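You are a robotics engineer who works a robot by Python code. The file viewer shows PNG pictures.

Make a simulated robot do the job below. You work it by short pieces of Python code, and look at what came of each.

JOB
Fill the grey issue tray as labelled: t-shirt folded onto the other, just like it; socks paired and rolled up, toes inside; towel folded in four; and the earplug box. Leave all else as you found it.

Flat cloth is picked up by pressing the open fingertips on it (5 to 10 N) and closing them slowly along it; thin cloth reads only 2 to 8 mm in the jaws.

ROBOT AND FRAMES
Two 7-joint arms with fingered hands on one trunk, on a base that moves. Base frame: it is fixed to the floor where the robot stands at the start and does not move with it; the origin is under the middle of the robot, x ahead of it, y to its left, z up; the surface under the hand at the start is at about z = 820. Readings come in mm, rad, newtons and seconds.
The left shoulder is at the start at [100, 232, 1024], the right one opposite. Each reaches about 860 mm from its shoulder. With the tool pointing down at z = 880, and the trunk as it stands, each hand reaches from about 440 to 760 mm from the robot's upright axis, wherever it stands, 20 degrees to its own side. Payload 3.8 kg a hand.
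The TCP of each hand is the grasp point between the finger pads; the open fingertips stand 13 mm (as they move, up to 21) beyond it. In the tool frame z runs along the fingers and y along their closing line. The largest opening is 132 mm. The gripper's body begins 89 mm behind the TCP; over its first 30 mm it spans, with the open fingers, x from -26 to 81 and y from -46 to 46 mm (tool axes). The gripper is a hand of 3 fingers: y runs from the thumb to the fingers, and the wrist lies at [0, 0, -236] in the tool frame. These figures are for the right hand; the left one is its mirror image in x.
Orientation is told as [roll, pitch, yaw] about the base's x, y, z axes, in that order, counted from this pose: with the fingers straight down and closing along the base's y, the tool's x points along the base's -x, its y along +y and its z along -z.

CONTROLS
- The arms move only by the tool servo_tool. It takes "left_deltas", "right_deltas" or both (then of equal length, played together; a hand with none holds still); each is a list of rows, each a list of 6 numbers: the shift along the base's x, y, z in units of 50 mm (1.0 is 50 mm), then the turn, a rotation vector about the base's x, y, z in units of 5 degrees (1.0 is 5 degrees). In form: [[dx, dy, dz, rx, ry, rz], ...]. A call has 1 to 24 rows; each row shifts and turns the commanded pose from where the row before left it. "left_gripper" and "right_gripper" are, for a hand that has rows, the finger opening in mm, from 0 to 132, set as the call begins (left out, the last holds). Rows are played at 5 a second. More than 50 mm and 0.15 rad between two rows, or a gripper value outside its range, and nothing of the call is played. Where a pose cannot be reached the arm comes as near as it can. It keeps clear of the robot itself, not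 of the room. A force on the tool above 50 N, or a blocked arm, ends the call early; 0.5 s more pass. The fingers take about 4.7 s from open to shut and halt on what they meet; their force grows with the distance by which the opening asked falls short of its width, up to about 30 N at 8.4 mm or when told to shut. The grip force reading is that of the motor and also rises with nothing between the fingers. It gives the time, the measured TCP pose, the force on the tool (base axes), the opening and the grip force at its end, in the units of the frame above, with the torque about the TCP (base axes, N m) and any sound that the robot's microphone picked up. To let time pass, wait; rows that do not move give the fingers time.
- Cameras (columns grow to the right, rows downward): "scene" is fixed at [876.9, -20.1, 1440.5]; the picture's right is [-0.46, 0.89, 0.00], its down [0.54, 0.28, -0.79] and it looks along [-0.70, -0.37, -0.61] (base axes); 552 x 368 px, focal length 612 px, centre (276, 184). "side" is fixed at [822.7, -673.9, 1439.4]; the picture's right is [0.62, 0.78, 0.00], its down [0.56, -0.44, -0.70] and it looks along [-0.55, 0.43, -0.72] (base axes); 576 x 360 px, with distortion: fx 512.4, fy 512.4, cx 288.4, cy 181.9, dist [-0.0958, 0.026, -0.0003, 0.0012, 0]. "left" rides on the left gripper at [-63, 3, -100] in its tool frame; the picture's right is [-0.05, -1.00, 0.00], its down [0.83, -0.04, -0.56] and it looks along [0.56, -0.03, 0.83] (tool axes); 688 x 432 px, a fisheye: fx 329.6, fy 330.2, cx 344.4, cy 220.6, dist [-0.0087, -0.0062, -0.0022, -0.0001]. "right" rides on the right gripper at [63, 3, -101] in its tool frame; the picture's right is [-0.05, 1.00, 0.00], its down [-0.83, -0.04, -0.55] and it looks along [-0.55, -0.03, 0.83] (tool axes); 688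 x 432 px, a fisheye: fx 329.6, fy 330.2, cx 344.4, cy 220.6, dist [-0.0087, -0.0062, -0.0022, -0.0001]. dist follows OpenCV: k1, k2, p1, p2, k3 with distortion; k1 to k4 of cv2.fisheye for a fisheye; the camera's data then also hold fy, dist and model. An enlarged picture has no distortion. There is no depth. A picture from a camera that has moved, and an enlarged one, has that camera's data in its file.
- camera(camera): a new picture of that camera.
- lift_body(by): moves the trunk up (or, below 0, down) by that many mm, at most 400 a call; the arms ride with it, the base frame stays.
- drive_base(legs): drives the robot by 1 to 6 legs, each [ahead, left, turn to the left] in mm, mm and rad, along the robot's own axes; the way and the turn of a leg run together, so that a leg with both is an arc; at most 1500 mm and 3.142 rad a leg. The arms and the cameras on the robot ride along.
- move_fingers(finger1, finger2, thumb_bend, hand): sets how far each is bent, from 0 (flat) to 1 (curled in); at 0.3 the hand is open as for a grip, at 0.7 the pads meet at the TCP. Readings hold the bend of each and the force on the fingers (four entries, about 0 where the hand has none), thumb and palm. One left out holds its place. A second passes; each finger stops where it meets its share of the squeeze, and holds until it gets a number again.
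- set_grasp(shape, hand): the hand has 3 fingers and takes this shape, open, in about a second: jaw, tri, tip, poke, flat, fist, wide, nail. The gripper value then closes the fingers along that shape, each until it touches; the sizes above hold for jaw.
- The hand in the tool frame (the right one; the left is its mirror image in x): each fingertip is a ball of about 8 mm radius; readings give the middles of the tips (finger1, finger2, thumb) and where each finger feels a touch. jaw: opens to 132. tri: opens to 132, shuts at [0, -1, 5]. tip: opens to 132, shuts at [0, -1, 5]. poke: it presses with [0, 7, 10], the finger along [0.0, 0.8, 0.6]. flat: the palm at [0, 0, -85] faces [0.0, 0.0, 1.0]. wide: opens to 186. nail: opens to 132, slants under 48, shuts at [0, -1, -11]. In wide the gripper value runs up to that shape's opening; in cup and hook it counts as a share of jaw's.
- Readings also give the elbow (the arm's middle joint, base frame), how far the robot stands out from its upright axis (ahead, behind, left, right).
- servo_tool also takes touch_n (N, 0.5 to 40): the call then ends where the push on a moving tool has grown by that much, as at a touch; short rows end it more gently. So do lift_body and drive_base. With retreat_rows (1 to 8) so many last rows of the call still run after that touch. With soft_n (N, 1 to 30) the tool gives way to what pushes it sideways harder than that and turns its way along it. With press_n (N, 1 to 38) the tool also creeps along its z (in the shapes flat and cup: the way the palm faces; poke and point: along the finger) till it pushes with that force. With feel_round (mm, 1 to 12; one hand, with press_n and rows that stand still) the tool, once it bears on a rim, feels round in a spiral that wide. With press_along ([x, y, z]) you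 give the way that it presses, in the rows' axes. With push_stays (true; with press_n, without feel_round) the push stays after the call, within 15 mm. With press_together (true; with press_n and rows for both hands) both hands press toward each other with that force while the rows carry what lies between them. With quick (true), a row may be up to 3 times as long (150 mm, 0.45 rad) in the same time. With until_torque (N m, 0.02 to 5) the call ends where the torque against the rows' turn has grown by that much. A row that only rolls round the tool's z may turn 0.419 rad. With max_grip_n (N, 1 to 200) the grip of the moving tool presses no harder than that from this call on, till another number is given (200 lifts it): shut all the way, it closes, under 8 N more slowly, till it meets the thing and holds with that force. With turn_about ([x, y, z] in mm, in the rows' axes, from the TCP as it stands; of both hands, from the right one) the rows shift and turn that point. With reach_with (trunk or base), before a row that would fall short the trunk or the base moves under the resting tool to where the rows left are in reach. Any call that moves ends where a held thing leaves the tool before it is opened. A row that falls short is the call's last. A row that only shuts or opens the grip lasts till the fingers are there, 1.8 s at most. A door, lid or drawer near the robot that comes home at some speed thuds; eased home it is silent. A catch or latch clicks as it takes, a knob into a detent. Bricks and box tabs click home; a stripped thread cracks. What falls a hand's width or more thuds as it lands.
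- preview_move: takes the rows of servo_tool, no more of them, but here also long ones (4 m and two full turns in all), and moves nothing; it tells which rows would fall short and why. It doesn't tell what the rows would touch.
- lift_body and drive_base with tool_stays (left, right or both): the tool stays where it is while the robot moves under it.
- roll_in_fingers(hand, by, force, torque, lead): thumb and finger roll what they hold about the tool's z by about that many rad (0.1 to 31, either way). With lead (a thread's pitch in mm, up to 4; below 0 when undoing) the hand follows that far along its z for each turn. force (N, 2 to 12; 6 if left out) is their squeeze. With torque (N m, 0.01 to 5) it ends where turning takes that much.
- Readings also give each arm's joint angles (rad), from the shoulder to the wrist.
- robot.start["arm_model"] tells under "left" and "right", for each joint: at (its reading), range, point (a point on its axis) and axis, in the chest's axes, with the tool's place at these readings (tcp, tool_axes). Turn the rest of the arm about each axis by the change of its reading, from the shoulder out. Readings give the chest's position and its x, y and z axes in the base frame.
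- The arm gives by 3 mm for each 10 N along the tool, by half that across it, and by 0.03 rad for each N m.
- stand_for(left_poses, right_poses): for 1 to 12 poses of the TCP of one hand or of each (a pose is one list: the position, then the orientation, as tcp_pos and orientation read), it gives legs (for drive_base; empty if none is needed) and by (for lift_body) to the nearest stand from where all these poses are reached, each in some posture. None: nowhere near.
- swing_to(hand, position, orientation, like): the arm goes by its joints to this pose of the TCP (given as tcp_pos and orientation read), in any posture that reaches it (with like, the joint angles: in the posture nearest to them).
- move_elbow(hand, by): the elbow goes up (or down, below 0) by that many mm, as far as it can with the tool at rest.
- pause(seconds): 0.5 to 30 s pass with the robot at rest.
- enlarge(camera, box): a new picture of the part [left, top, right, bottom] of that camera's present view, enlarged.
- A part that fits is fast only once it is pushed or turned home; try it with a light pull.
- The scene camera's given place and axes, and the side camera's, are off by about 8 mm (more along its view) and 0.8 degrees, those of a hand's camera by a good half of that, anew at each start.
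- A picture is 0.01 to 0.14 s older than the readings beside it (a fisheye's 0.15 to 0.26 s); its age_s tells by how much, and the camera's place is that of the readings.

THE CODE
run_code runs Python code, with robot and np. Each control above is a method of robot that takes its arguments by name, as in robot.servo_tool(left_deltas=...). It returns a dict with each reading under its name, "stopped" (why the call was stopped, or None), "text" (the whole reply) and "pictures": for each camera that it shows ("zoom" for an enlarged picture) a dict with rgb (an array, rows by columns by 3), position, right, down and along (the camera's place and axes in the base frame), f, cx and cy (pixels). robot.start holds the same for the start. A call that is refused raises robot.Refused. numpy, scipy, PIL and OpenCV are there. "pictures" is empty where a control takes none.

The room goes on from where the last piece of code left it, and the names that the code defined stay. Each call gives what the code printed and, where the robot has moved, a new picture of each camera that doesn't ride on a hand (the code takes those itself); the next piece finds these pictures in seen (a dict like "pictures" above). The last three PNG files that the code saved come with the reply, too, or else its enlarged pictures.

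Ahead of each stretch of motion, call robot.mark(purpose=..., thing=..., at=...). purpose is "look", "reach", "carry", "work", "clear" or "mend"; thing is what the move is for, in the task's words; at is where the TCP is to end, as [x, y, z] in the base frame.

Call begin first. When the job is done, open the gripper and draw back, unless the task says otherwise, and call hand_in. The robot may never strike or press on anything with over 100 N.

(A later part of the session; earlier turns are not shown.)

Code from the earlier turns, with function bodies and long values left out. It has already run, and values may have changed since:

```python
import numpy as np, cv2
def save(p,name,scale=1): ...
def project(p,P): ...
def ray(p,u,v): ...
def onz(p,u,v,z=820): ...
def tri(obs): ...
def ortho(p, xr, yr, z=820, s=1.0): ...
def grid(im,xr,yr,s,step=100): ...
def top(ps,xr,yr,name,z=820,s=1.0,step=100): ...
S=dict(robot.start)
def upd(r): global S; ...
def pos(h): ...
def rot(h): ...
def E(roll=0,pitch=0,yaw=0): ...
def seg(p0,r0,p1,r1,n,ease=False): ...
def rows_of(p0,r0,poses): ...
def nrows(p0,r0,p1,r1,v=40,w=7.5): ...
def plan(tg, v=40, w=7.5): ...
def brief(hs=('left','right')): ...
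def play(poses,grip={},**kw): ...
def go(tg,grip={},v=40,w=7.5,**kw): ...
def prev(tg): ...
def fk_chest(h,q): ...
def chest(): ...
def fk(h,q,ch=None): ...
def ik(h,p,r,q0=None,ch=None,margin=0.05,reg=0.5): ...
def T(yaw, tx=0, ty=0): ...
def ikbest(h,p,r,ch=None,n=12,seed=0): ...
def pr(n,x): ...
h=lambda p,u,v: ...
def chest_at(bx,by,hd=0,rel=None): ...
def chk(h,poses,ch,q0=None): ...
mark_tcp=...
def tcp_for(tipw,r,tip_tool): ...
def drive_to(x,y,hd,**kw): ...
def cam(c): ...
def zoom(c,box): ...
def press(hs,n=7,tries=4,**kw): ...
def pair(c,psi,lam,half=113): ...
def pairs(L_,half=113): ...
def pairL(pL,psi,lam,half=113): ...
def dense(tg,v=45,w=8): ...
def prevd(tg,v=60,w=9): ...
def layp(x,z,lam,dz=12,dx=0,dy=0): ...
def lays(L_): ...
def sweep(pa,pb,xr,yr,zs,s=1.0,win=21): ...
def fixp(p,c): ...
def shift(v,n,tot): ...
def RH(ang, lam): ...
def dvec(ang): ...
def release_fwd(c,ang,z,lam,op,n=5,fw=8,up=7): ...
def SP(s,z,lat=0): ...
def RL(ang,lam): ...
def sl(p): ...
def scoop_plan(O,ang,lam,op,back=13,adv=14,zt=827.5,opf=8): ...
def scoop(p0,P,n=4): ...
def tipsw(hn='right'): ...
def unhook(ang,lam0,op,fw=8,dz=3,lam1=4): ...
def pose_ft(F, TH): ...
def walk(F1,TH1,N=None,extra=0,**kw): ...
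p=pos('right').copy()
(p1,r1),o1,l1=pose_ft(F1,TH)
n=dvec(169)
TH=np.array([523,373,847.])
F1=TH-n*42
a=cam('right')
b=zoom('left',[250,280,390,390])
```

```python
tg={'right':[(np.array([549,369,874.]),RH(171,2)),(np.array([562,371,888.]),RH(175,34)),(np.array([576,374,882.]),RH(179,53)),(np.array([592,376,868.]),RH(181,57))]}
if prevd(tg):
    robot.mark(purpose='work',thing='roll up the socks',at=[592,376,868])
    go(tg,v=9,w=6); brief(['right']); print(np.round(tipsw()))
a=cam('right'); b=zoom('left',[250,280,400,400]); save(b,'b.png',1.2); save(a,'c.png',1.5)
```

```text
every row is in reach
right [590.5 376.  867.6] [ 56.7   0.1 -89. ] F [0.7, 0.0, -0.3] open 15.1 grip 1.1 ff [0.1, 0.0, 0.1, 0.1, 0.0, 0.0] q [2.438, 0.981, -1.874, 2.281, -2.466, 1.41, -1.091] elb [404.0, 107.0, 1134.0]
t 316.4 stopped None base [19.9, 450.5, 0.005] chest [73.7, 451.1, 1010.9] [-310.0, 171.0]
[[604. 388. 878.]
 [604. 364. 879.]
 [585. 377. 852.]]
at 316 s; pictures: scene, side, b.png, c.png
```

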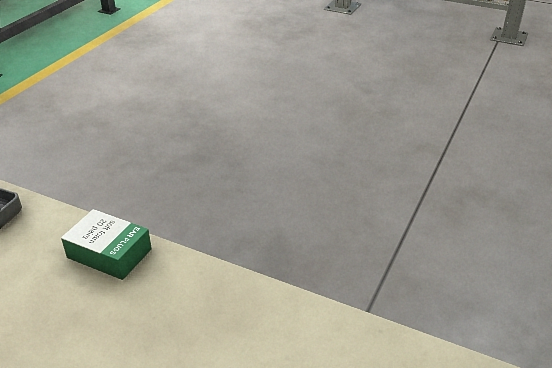

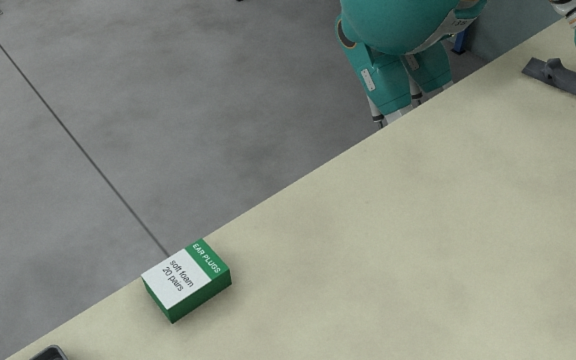

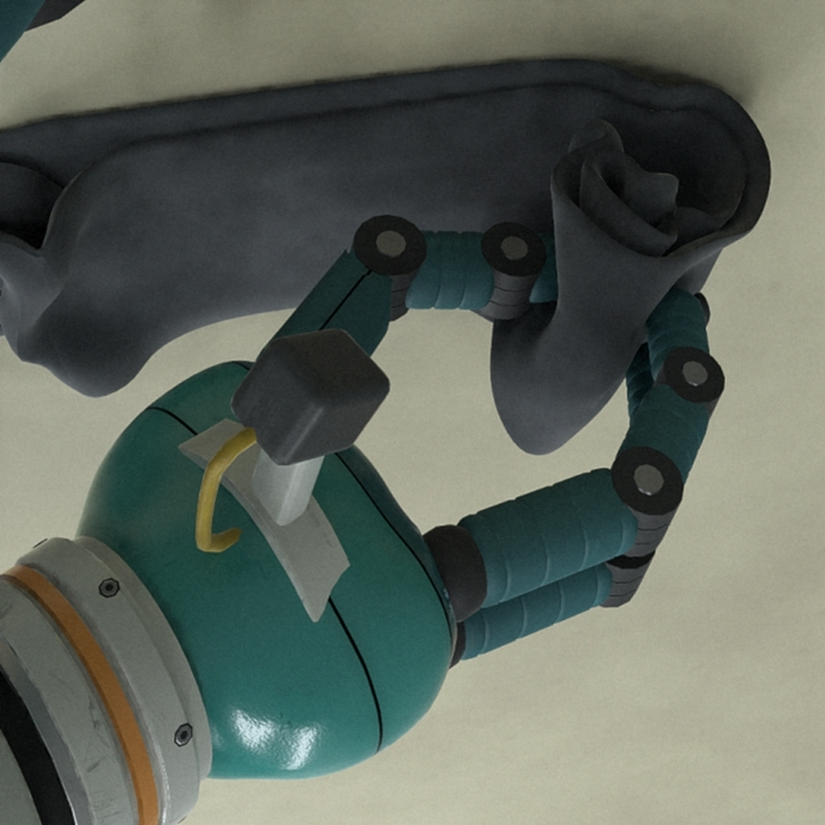

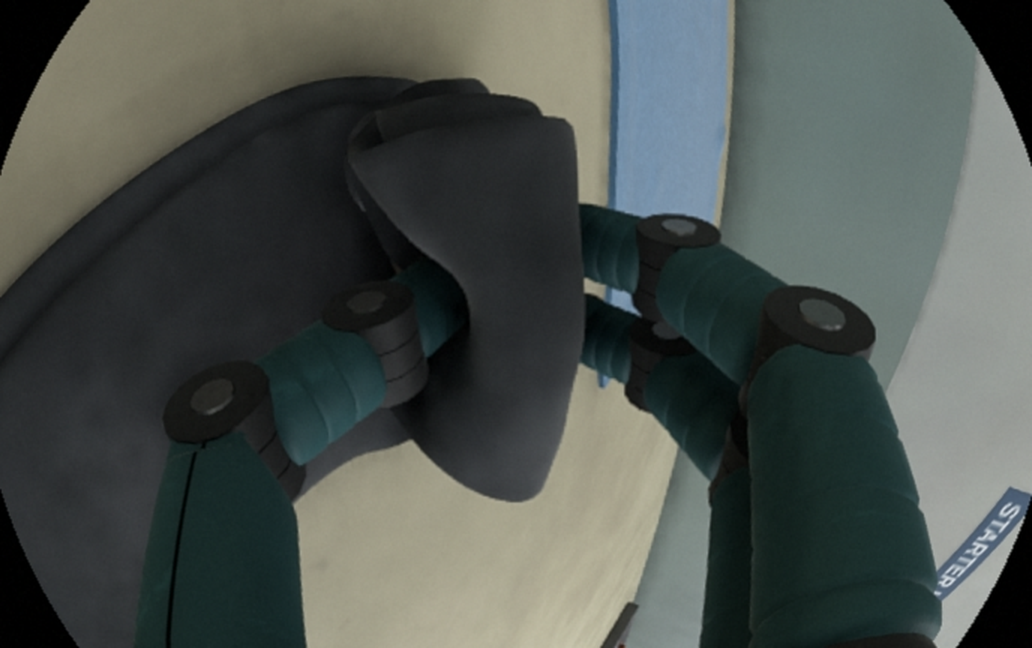

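```python
P=unhook(182,57,56,fw=20,dz=1,lam1=4)
print([np.round(p[0]) for p in P])
play({'right':P+[P[-1]]},grip={'right':56}); brief(['right']); print(np.round(tipsw()))
a=cam('right'); b=zoom('left',[250,280,400,400]); save(b,'b.png',1.2); save(a,'c.png',1.5)
mark_tcp(a,'right',(440,660),(270,490),'a.png',s=4,z=845)
```

```text
[array([586., 375., 871.]), array([580., 375., 872.]), array([574., 375., 872.]), array([568., 375., 871.]), array([563., 374., 870.]), array([557., 374., 867.]), array([552., 374., 865.]), array([548., 374., 862.])]
right [549.  374.7 861.9] [  3.8   0.3 -88.1] F [0.4, 0.0, -0.1] open 55.1 grip 0.0 ff [0.0, 0.1, 0.0, 0.0, 0.0, 0.1] q [2.47, 0.983, -1.717, 1.737, -1.248, 1.34, -1.967] elb [399.9, 109.9, 1146.0]
t 318.4 stopped None base [20.0, 450.6, 0.005] chest [73.9, 451.2, 1010.8] [-310.0, 171.0]
[[585. 388. 860.]
 [586. 364. 858.]
 [513. 374. 856.]]
at 318 s; pictures: scene, side, b.png, c.png, a.png
```

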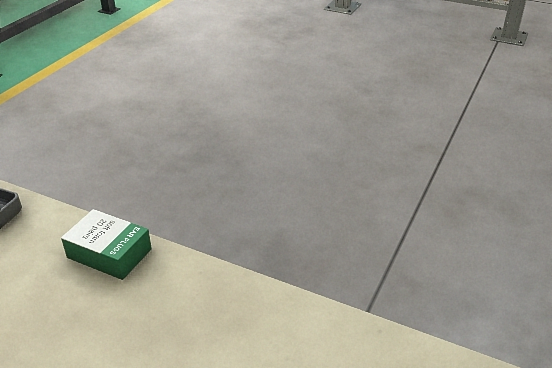

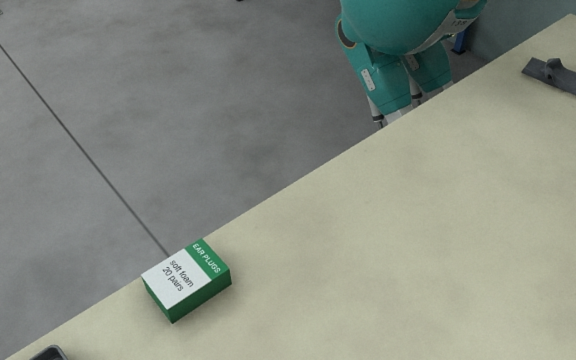

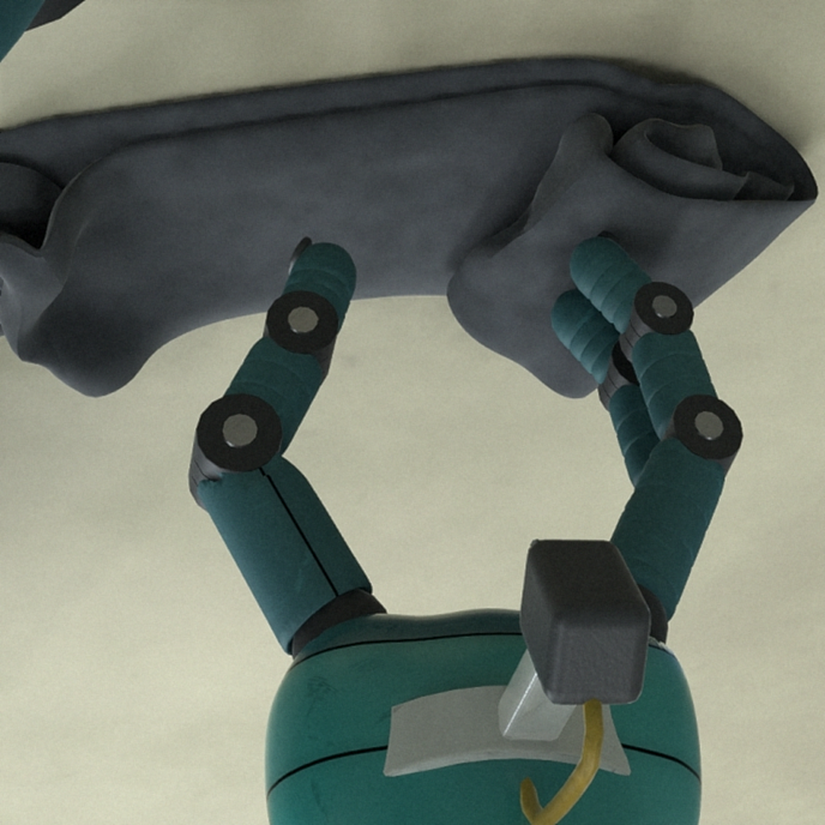

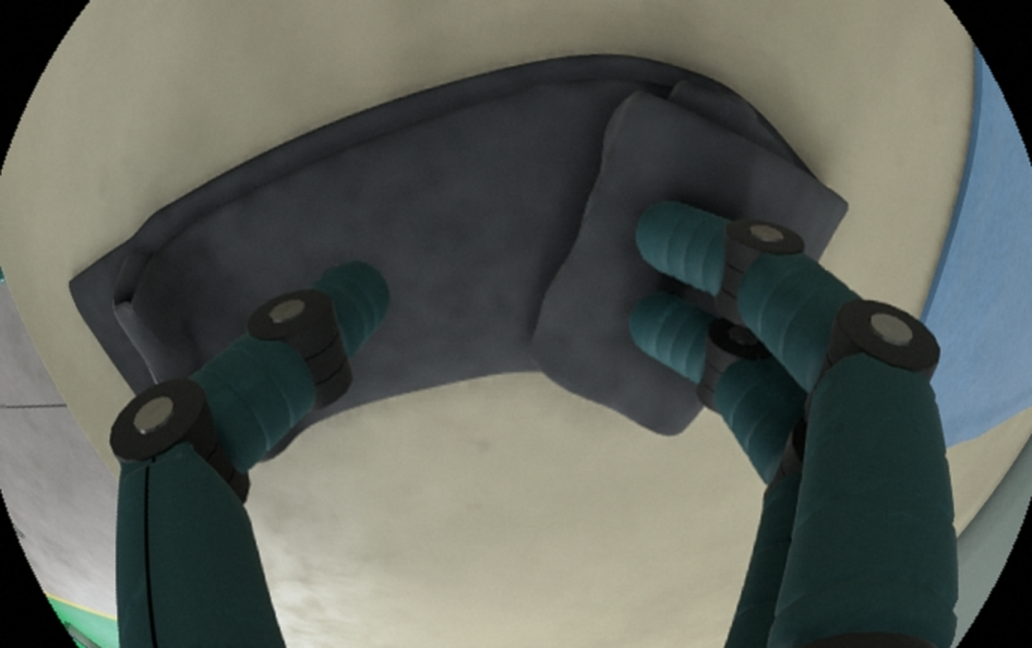

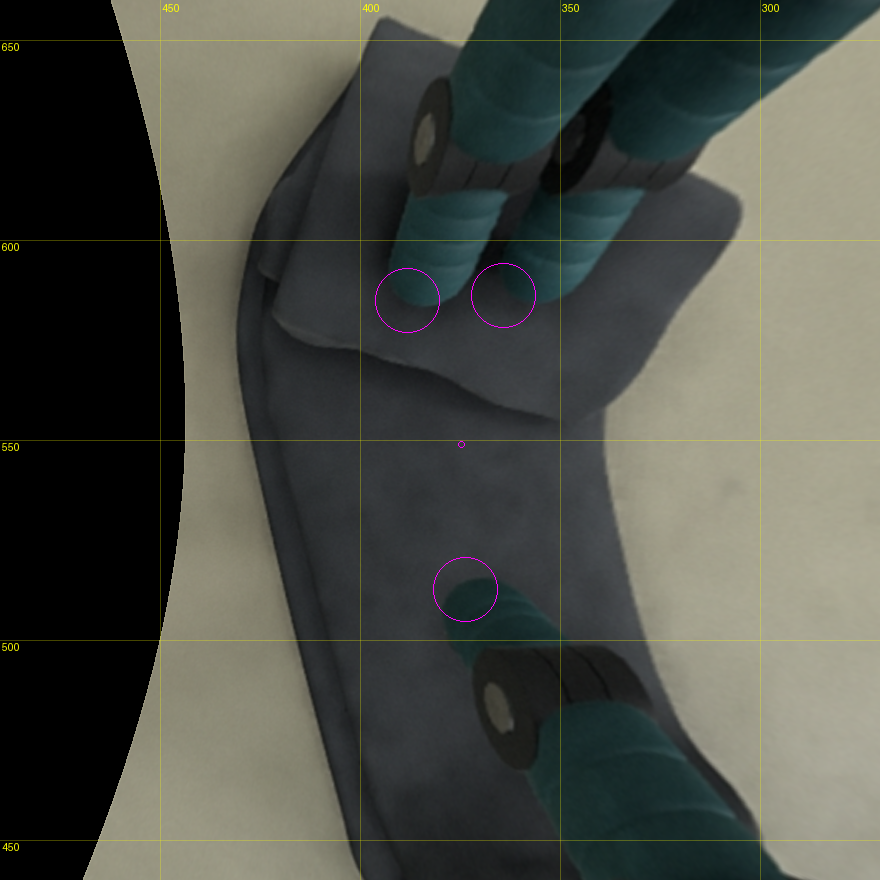

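```python
robot.mark(purpose='reach',thing='sock roll, for the next turn',at=[608,363,848])
n=dvec(158)
TH=np.array([571,379,854.]); F1=TH-n*80; F1[2]=829
(p1,r1),o1,l1=pose_ft(F1,TH); print(np.round(p1),o1,l1,np.round(F1))
go({'right':[(pos('right')+[0,0,26],None),(p1+[0,0,42],r1)]},v=[10,14],w=6,grip={'right':float(o1)}); brief(['right']); print(np.round(tipsw()))
a=cam('right'); b=zoom('left',[270,280,420,400]); save(b,'b.png',1.2); save(a,'c.png',1.5)
mark_tcp(a,'right',(480,700),(270,490),'a.png',s=4,z=842)
```

```text
[610. 363. 846.] 66.81527307120106 -17.35402463626132 [645. 349. 829.]
right [609.7 362.9 888. ] [ -17.1   -0.4 -111.7] F [0.3, 0.2, 0.2] open 66.6 grip 0.0 ff [0.0, 0.0, 0.1, 0.0, 0.0, 0.0] q [2.374, 0.77, -1.698, 0.991, -0.909, 1.682, -2.061] elb [427.9, 170.0, 1113.2]
t 320.7 stopped None base [20.0, 450.6, 0.005] chest [73.6, 451.2, 1011.3] [-310.0, 171.0]
[[648. 360. 871.]
 [640. 337. 871.]
 [570. 379. 897.]]
at 321 s; pictures: scene, side, b.png, c.png, a.png
```

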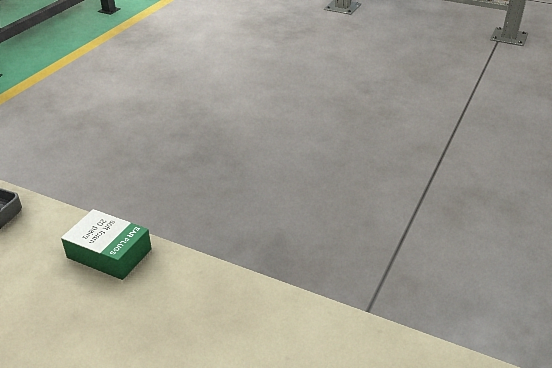

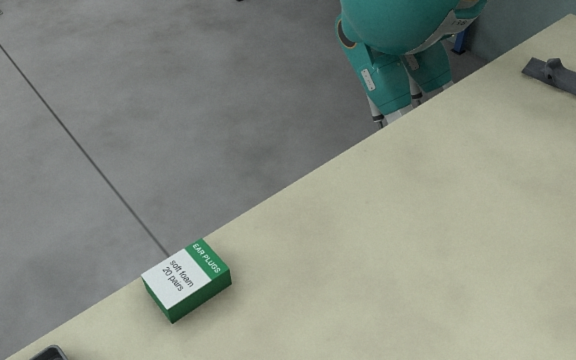

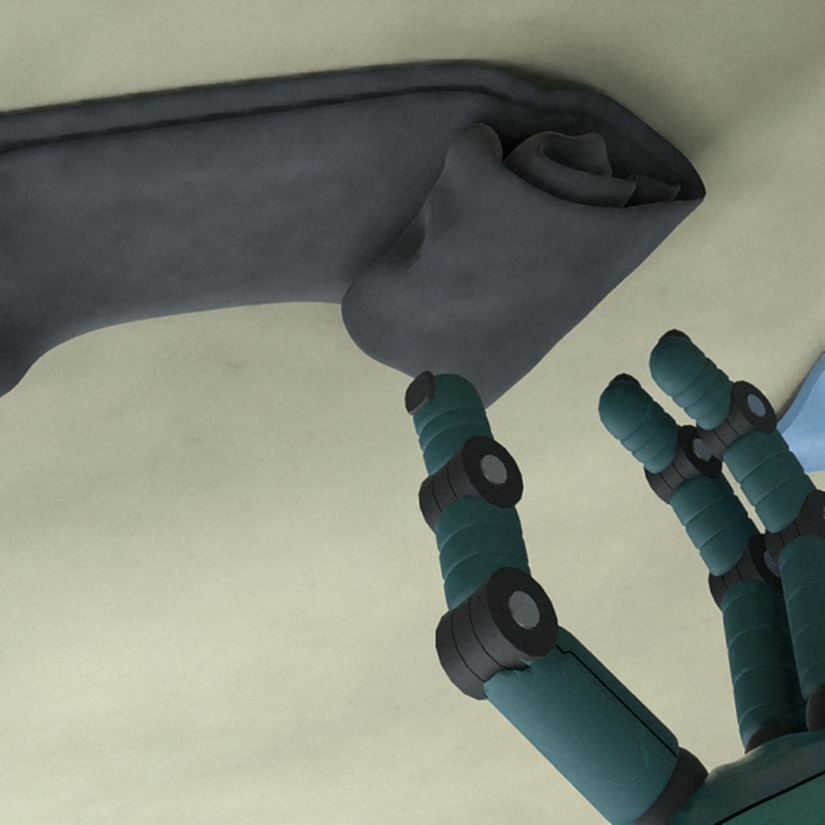

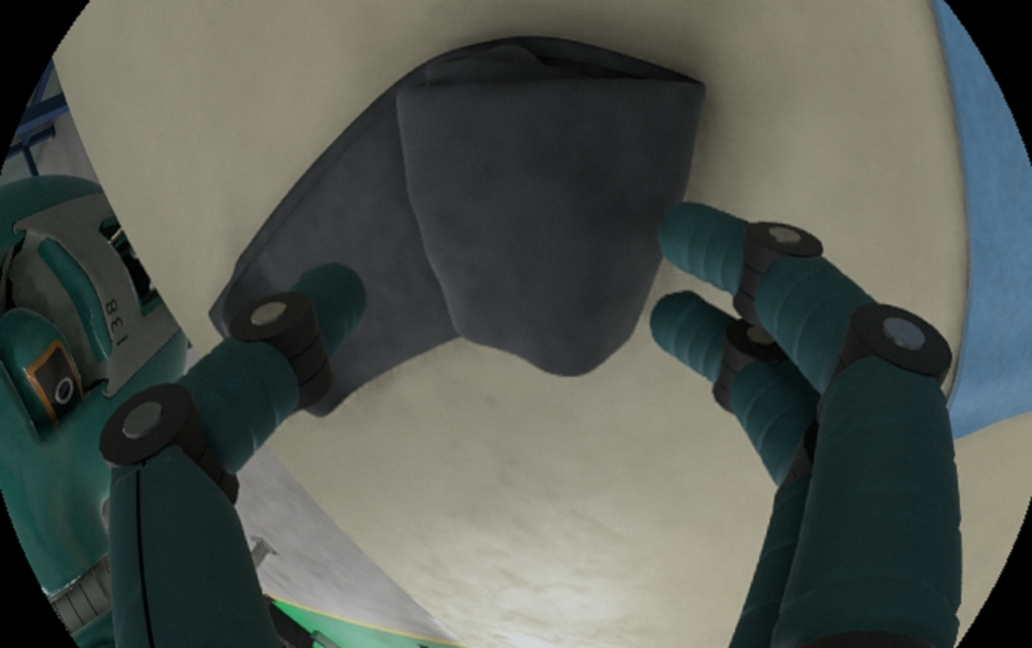

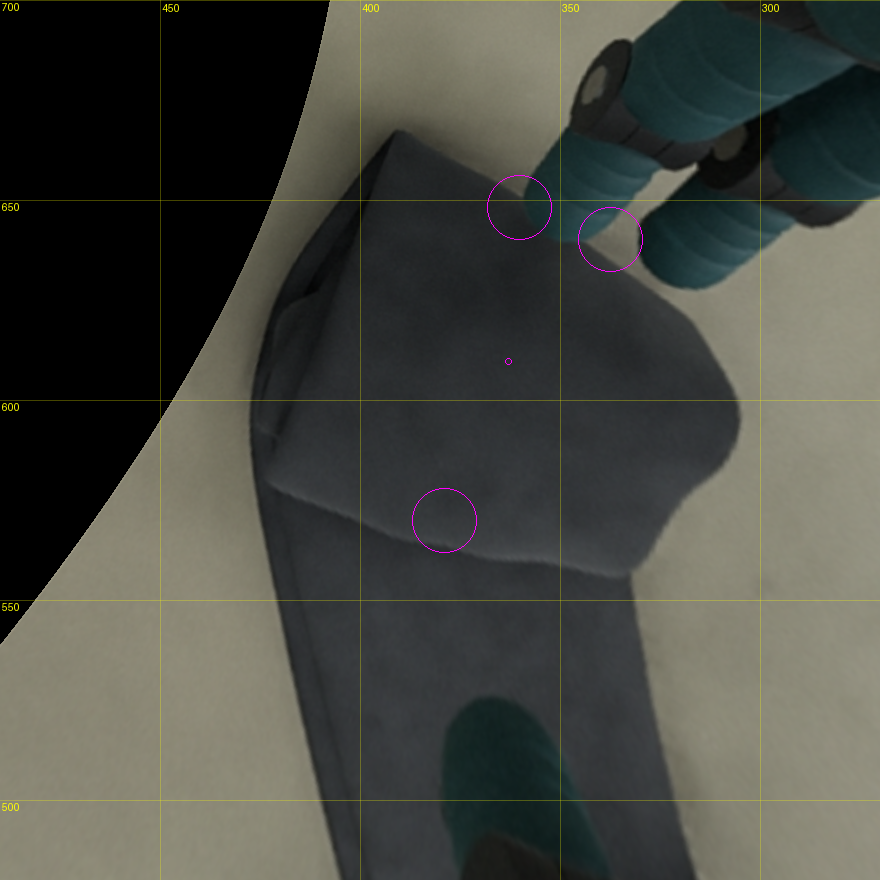

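```python
n=dvec(161)
TH=np.array([570,377,853.]); F1=TH-n*90; F1[2]=830
(p1,r1),o1,l1=pose_ft(F1,TH); print(np.round(p1),o1,l1,np.round(F1))
go({'right':[(p1+[0,0,20],r1),(p1,r1)]},v=[11,7],w=6,grip={'right':float(o1)}); brief(['right']); print(np.round(tipsw()))
save(cam('right'),'a.png',1.2)
if S['right_wrist_force'][2]<10:
    TH=np.array([573,376,848.]); F1=TH-n*45; F1[2]=833
    walk(F1,TH,extra=1); brief(['right']); print(np.round(tipsw()))
a=cam('right'); b=zoom('left',[270,280,420,400]); save(b,'b.png',1.2); save(a,'c.png',1.5)
```

```text
[614. 362. 846.] 75.8924108848511 -14.335435419520117 [655. 348. 830.]
right [614.6 360.7 845.5] [-1.42e+01  1.00e-01 -1.09e+02] F [0.0, -0.3, 0.4] open 75.4 grip 0.0 ff [0.0, 0.1, 0.0, 0.0, 0.0, 0.0] q [2.321, 0.782, -1.705, 1.07, -0.981, 1.578, -2.084] elb [431.1, 161.9, 1097.0]
t 322.3 stopped None base [19.9, 450.5, 0.005] chest [73.7, 451.1, 1011.3] [-310.0, 171.0]
[[660. 358. 830.]
 [652. 335. 830.]
 [572. 376. 853.]]
right [597.1 368.3 846.2] [ -18.3    0.  -108.9] F [0.5, -0.3, 0.5] open 20.1 grip 0.3 ff [0.0, 0.1, 0.0, 0.0, 0.1, 0.0] q [2.307, 0.784, -1.686, 1.086, -0.937, 1.611, -2.066] elb [432.0, 161.0, 1094.0]
t 324.7 stopped None base [19.9, 450.5, 0.005] chest [73.6, 451.1, 1011.3] [-310.0, 171.0]
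[[616. 375. 836.]
 [607. 352. 836.]
 [579. 375. 848.]]
at 325 s; pictures: scene, side, a.png, b.png, c.png
```

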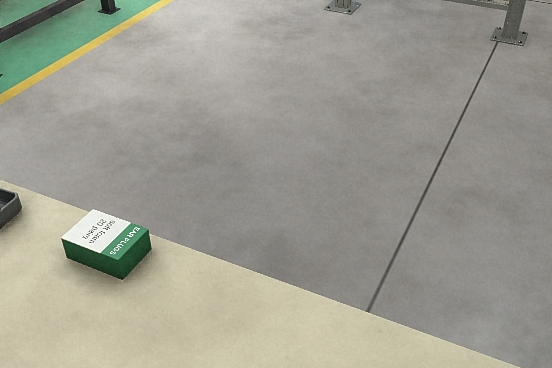

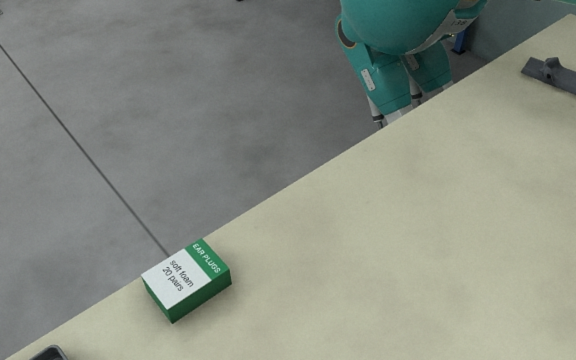

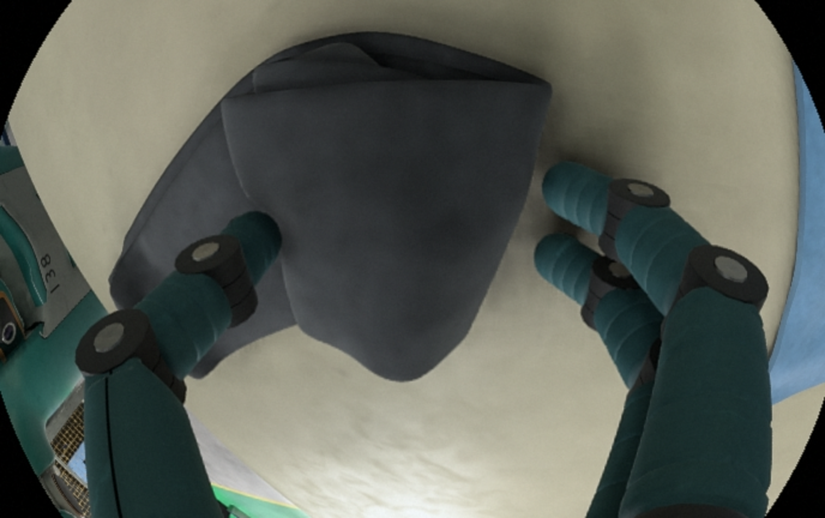

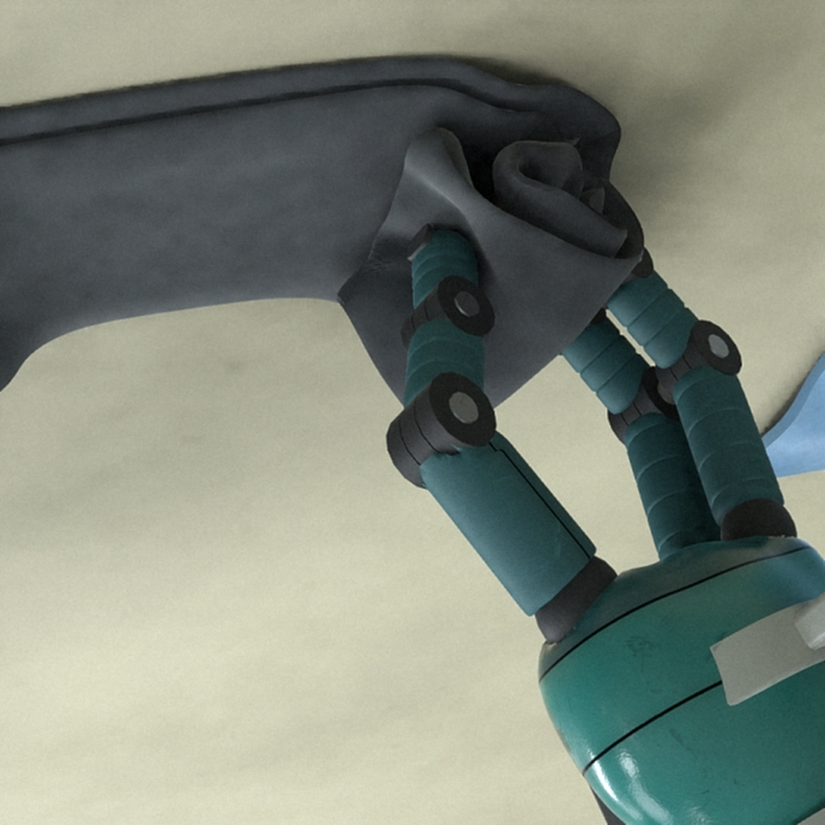

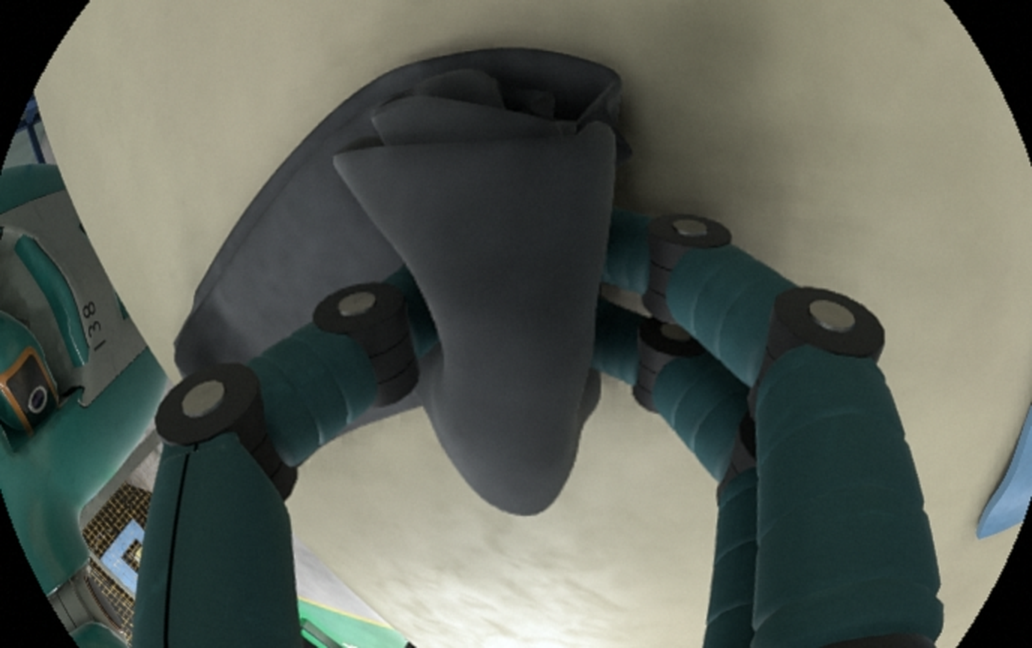

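```python
robot.mark(purpose='mend',thing='regrip the sock roll at its back edge',at=[600,368,890])
W=tipsw(); F0=(W[0]+W[1])/2; n=dvec(161)
F1=F0-n*8; F1[2]=838; TH=F1+n*62; TH[2]=864
(p1,r1),o1,l1=pose_ft(F1,TH); print(o1,l1)
P=seg(pos('right'),rot('right'),p1,r1,5)+seg(p1,r1,p1-n*14+[0,0,42],RH(161,-18),5)
play({'right':P},grip={'right':float(o1)}); brief(['right']); print(np.round(tipsw()))
a=cam('right'); b=zoom('left',[260,280,410,400]); save(b,'b.png',1.2); save(a,'c.png',1.5)
mark_tcp(a,'right',(480,700),(270,490),'a.png',s=4,z=842)
```

```text
50.23094525588641 -22.750976342787645
right [604.1 365.8 896.7] [-1.83e+01 -1.00e-01 -1.09e+02] F [-0.2, 0.0, 0.0] open 50.2 grip 0.0 ff [0.0, 0.0, 0.1, 0.0, 0.1, 0.0] q [2.386, 0.761, -1.688, 0.979, -0.895, 1.719, -2.1] elb [428.0, 172.8, 1115.0]
t 327.2 stopped None base [19.9, 450.5, 0.005] chest [73.5, 451.4, 1010.3] [-310.0, 171.0]
[[636. 368. 881.]
 [629. 345. 881.]
 [572. 376. 904.]]
at 327 s; pictures: scene, side, b.png, c.png, a.png
```

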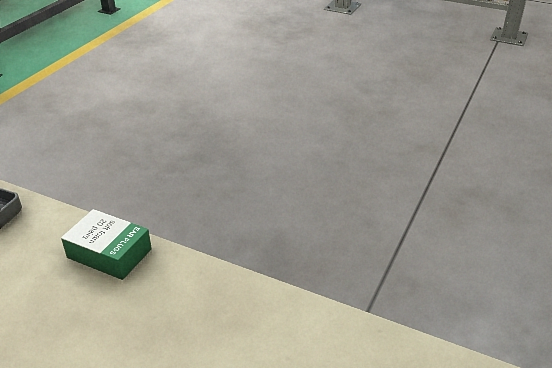

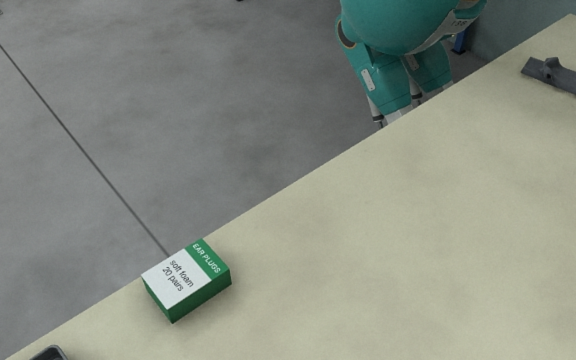

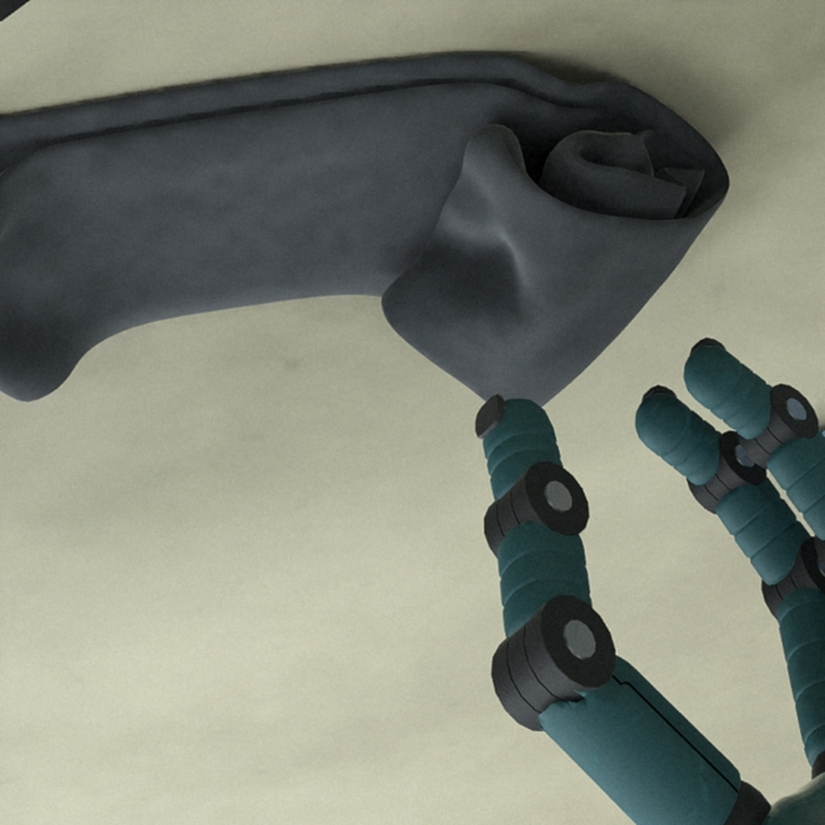

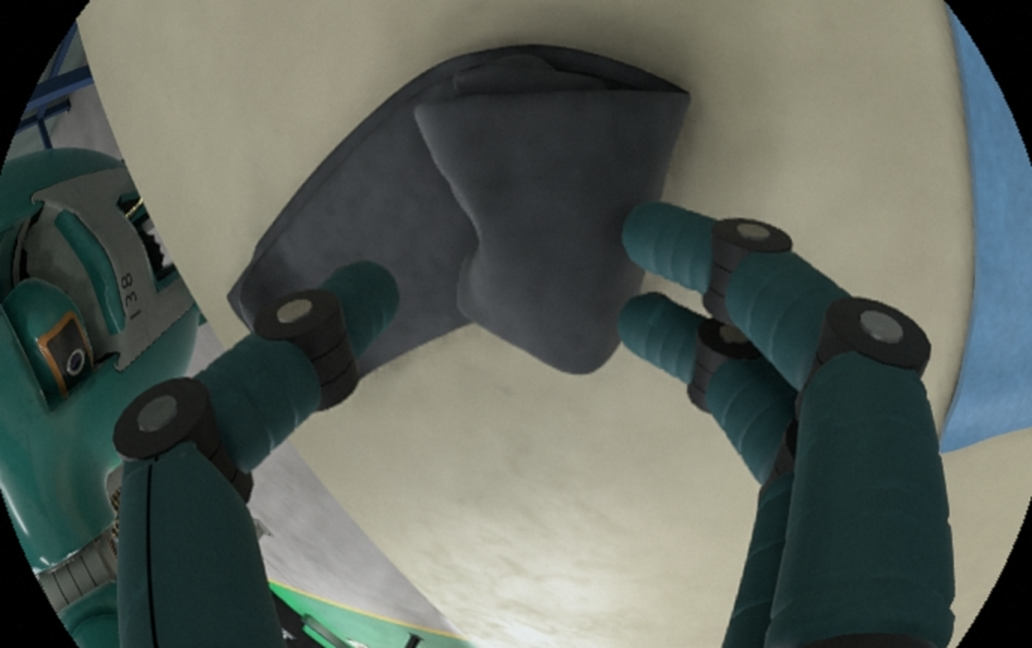

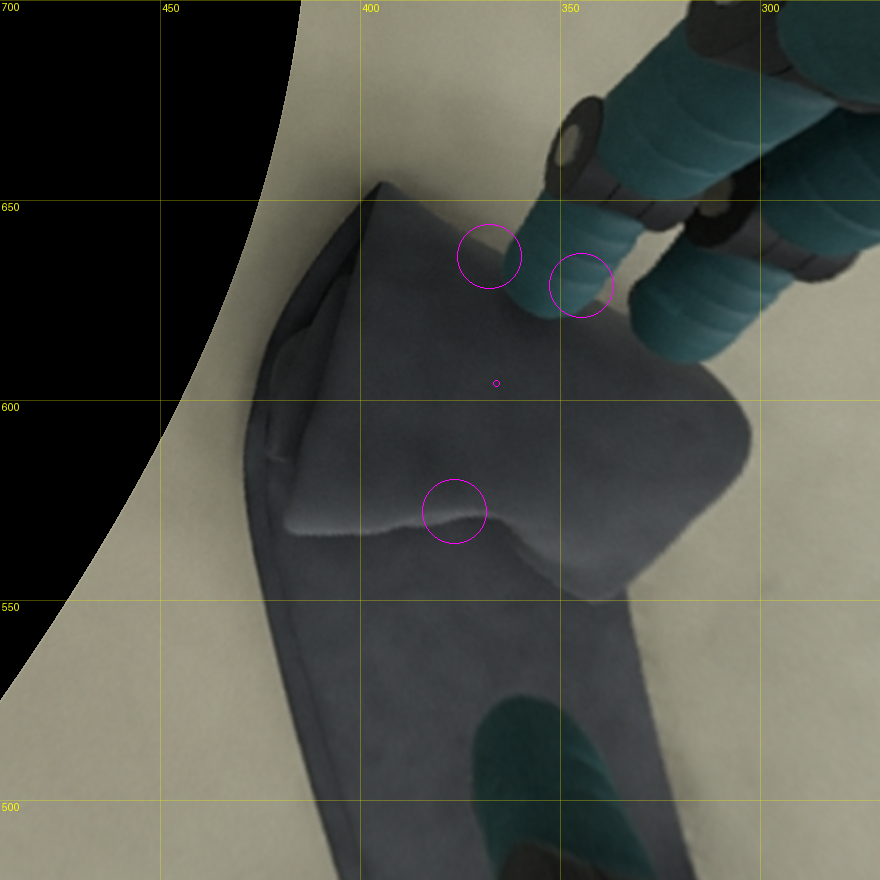

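```python
robot.mark(purpose='reach',thing='back edge of the sock roll',at=[622,360,845])
n=dvec(152)
F1=np.array([641,351,830.]); TH=F1+n*42; TH[2]=851
(p1,r1),o1,l1=pose_ft(F1,TH); print(np.round(p1),o1,l1,np.round(TH))
tg={'right':[(p1+[0,0,36],r1),(p1,r1)]}
if prevd(tg):
    go(tg,v=[6,7],w=4,grip={'right':float(o1)}); brief(['right']); print(np.round(tipsw()))
a=cam('right'); b=zoom('left',[260,280,410,400]); save(b,'b.png',1.2); save(a,'c.png',1.5)
```

```text
[625. 360. 845.] 29.957427527495604 -26.56505117707798 [604. 371. 851.]
every row is in reach
right [624.7 359.9 845.2] [-2.65e+01 -1.00e-01 -1.18e+02] F [-0.1, -0.3, 0.6] open 28.5 grip 0.1 ff [0.0, 0.0, 0.0, 0.1, 0.0, 0.0] q [2.239, 0.654, -1.669, 0.681, -0.84, 1.773, -2.136] elb [442.1, 196.2, 1064.1]
t 329.8 stopped None base [19.9, 450.5, 0.005] chest [73.6, 451.4, 1010.3] [-310.0, 171.0]
[[646. 361. 830.]
 [635. 341. 829.]
 [605. 370. 853.]]
at 330 s; pictures: scene, side, b.png, c.png
```

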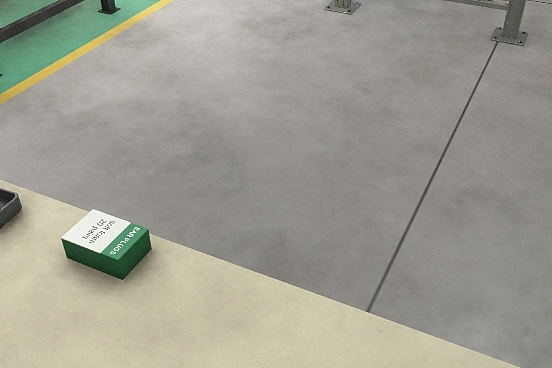

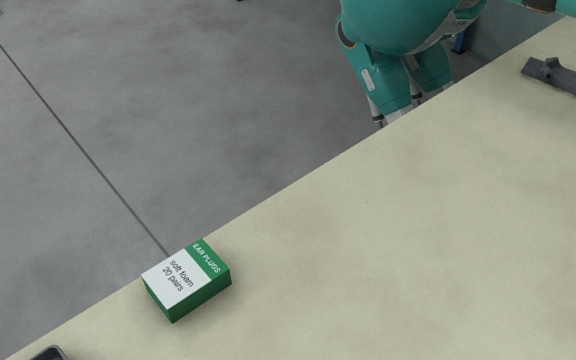

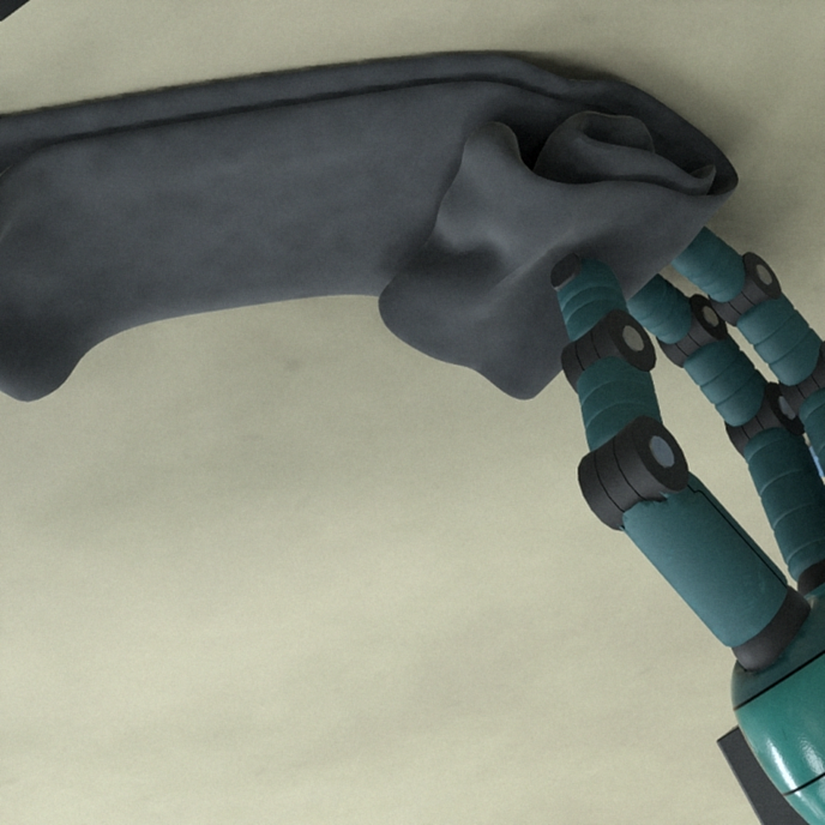

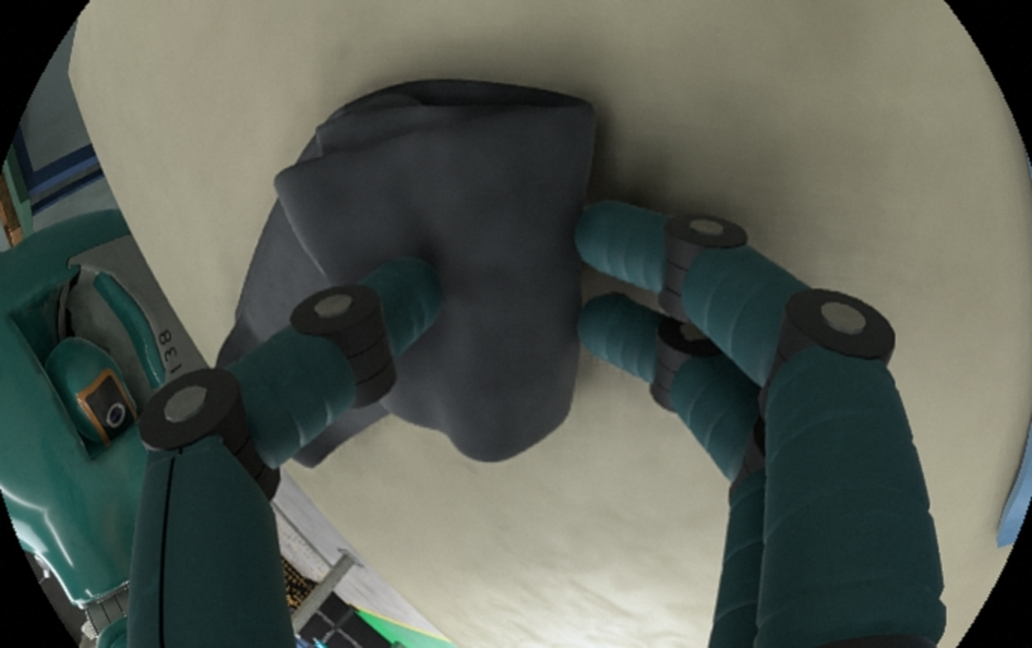

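```python
n=dvec(152)
TH=np.array([604,370.5,846.]); F1=TH-n*26; F1[2]=830
print(pose_ft(F1,TH)[1:])
walk(F1,TH,N=4,extra=2); brief(['right']); print(np.round(tipsw()))
a=cam('right'); b=zoom('left',[260,280,410,400]); save(b,'b.png',1.2); save(a,'c.png',1.5)
```

```text
(np.float64(13.528675044947523), np.float64(-31.607502246248874))
right [619.  362.9 842.1] [-3.150e+01 -1.000e-01 -1.181e+02] F [0.3, -0.4, 1.2] open 10.1 grip 1.8 ff [0.1, 0.1, 0.1, 0.0, 0.0, 0.1] q [2.204, 0.602, -1.649, 0.555, -0.803, 1.855, -2.183] elb [444.0, 209.9, 1048.9]
t 331.4 stopped None base [19.9, 450.6, 0.005] chest [73.6, 451.5, 1010.3] [-310.0, 171.0]
[[630. 370. 831.]
 [619. 349. 832.]
 [607. 369. 846.]]
at 331 s; pictures: scene, side, b.png, c.png
```

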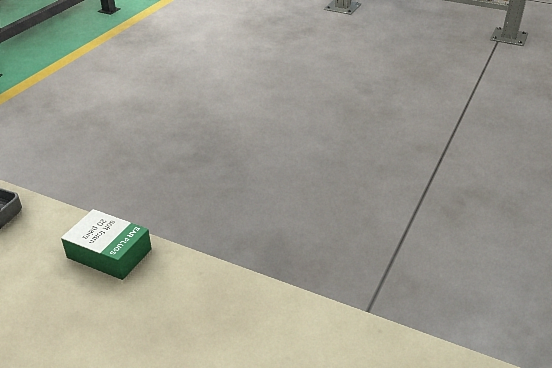

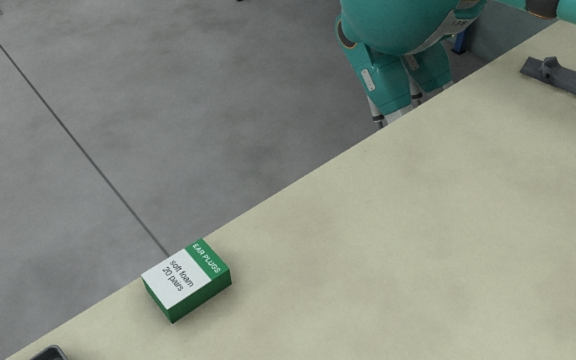

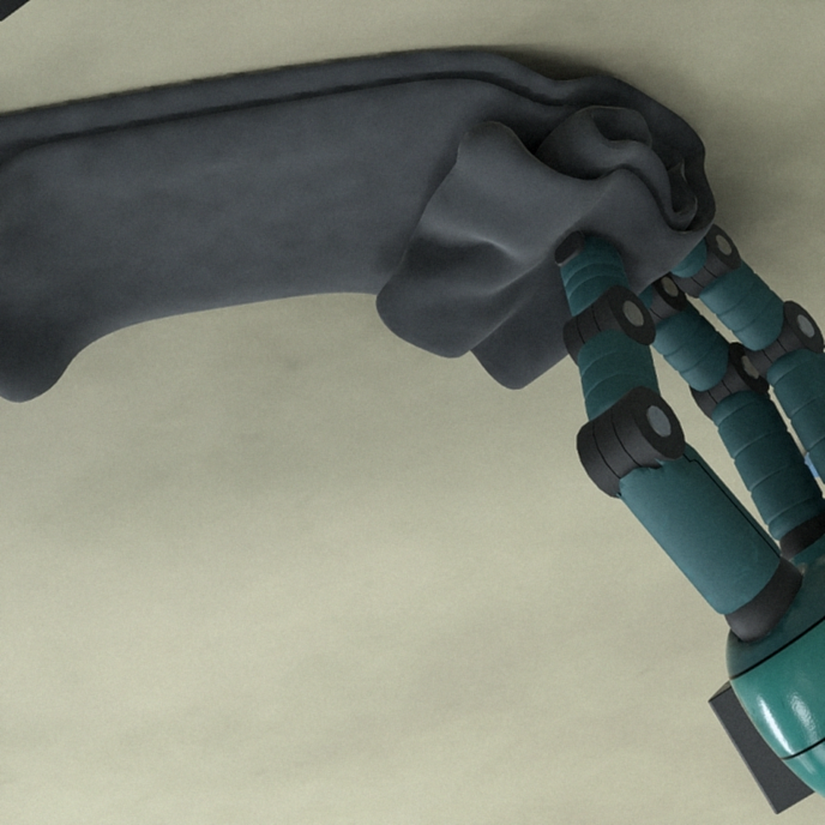

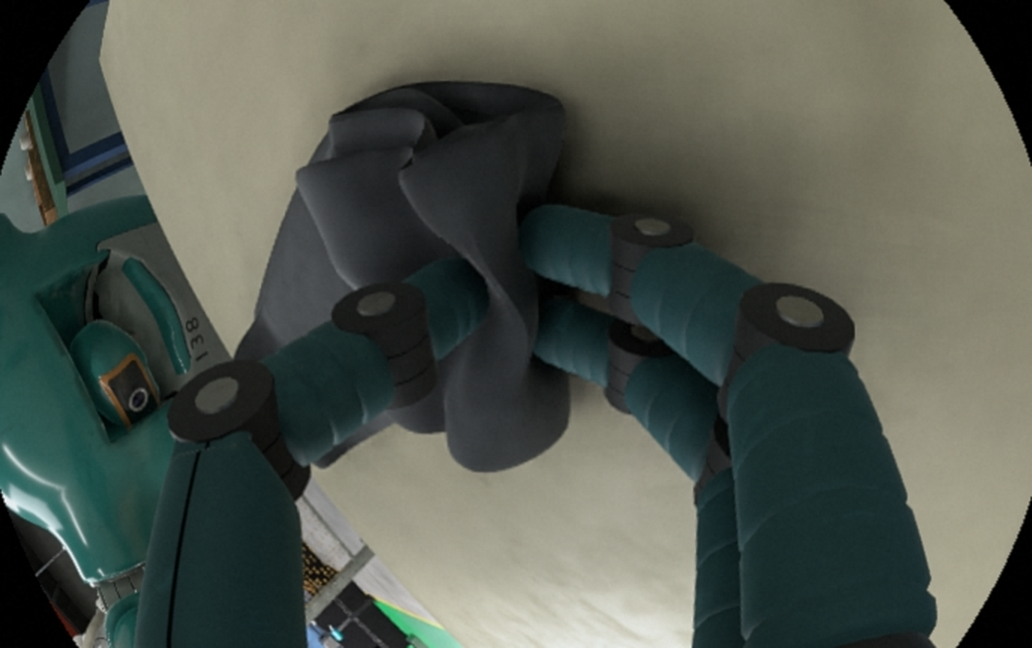

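```python
tg={'right':[(np.array([615,365,868.]),RH(156,-10)),(np.array([600,370,890.]),RH(166,15)),(np.array([576,375,896.]),RH(178,38))]}
tg2={'right':tg['right']+[(np.array([552,376,886.]),RH(188,52)),(np.array([535,373,868.]),RH(192,56))]}
ok=prevd(tg2)
if prevd(tg):
    robot.mark(purpose='work',thing='roll up the socks',at=[535,373,868])
    go(tg,v=9,w=6); brief(['right']); print(np.round(tipsw()))
a=cam('right'); b=zoom('left',[250,280,400,400]); save(b,'b.png',1.2); save(a,'c.png',1.5)
```

```text
every row is in reach
every row is in reach
right [575.1 375.7 895.3] [ 37.9   0.3 -91.7] F [0.8, -0.3, -0.3] open 9.8 grip 0.8 ff [0.0, 0.0, 0.1, 0.0, 0.0, 0.1] q [2.655, 1.019, -1.883, 2.128, -1.88, 1.206, -1.361] elb [375.0, 106.2, 1189.0]
t 334.8 stopped None base [19.9, 450.5, 0.005] chest [73.7, 451.0, 1011.2] [-310.0, 171.0]
[[588. 387. 898.]
 [589. 363. 898.]
 [566. 375. 883.]]
at 335 s; pictures: scene, side, b.png, c.png
```

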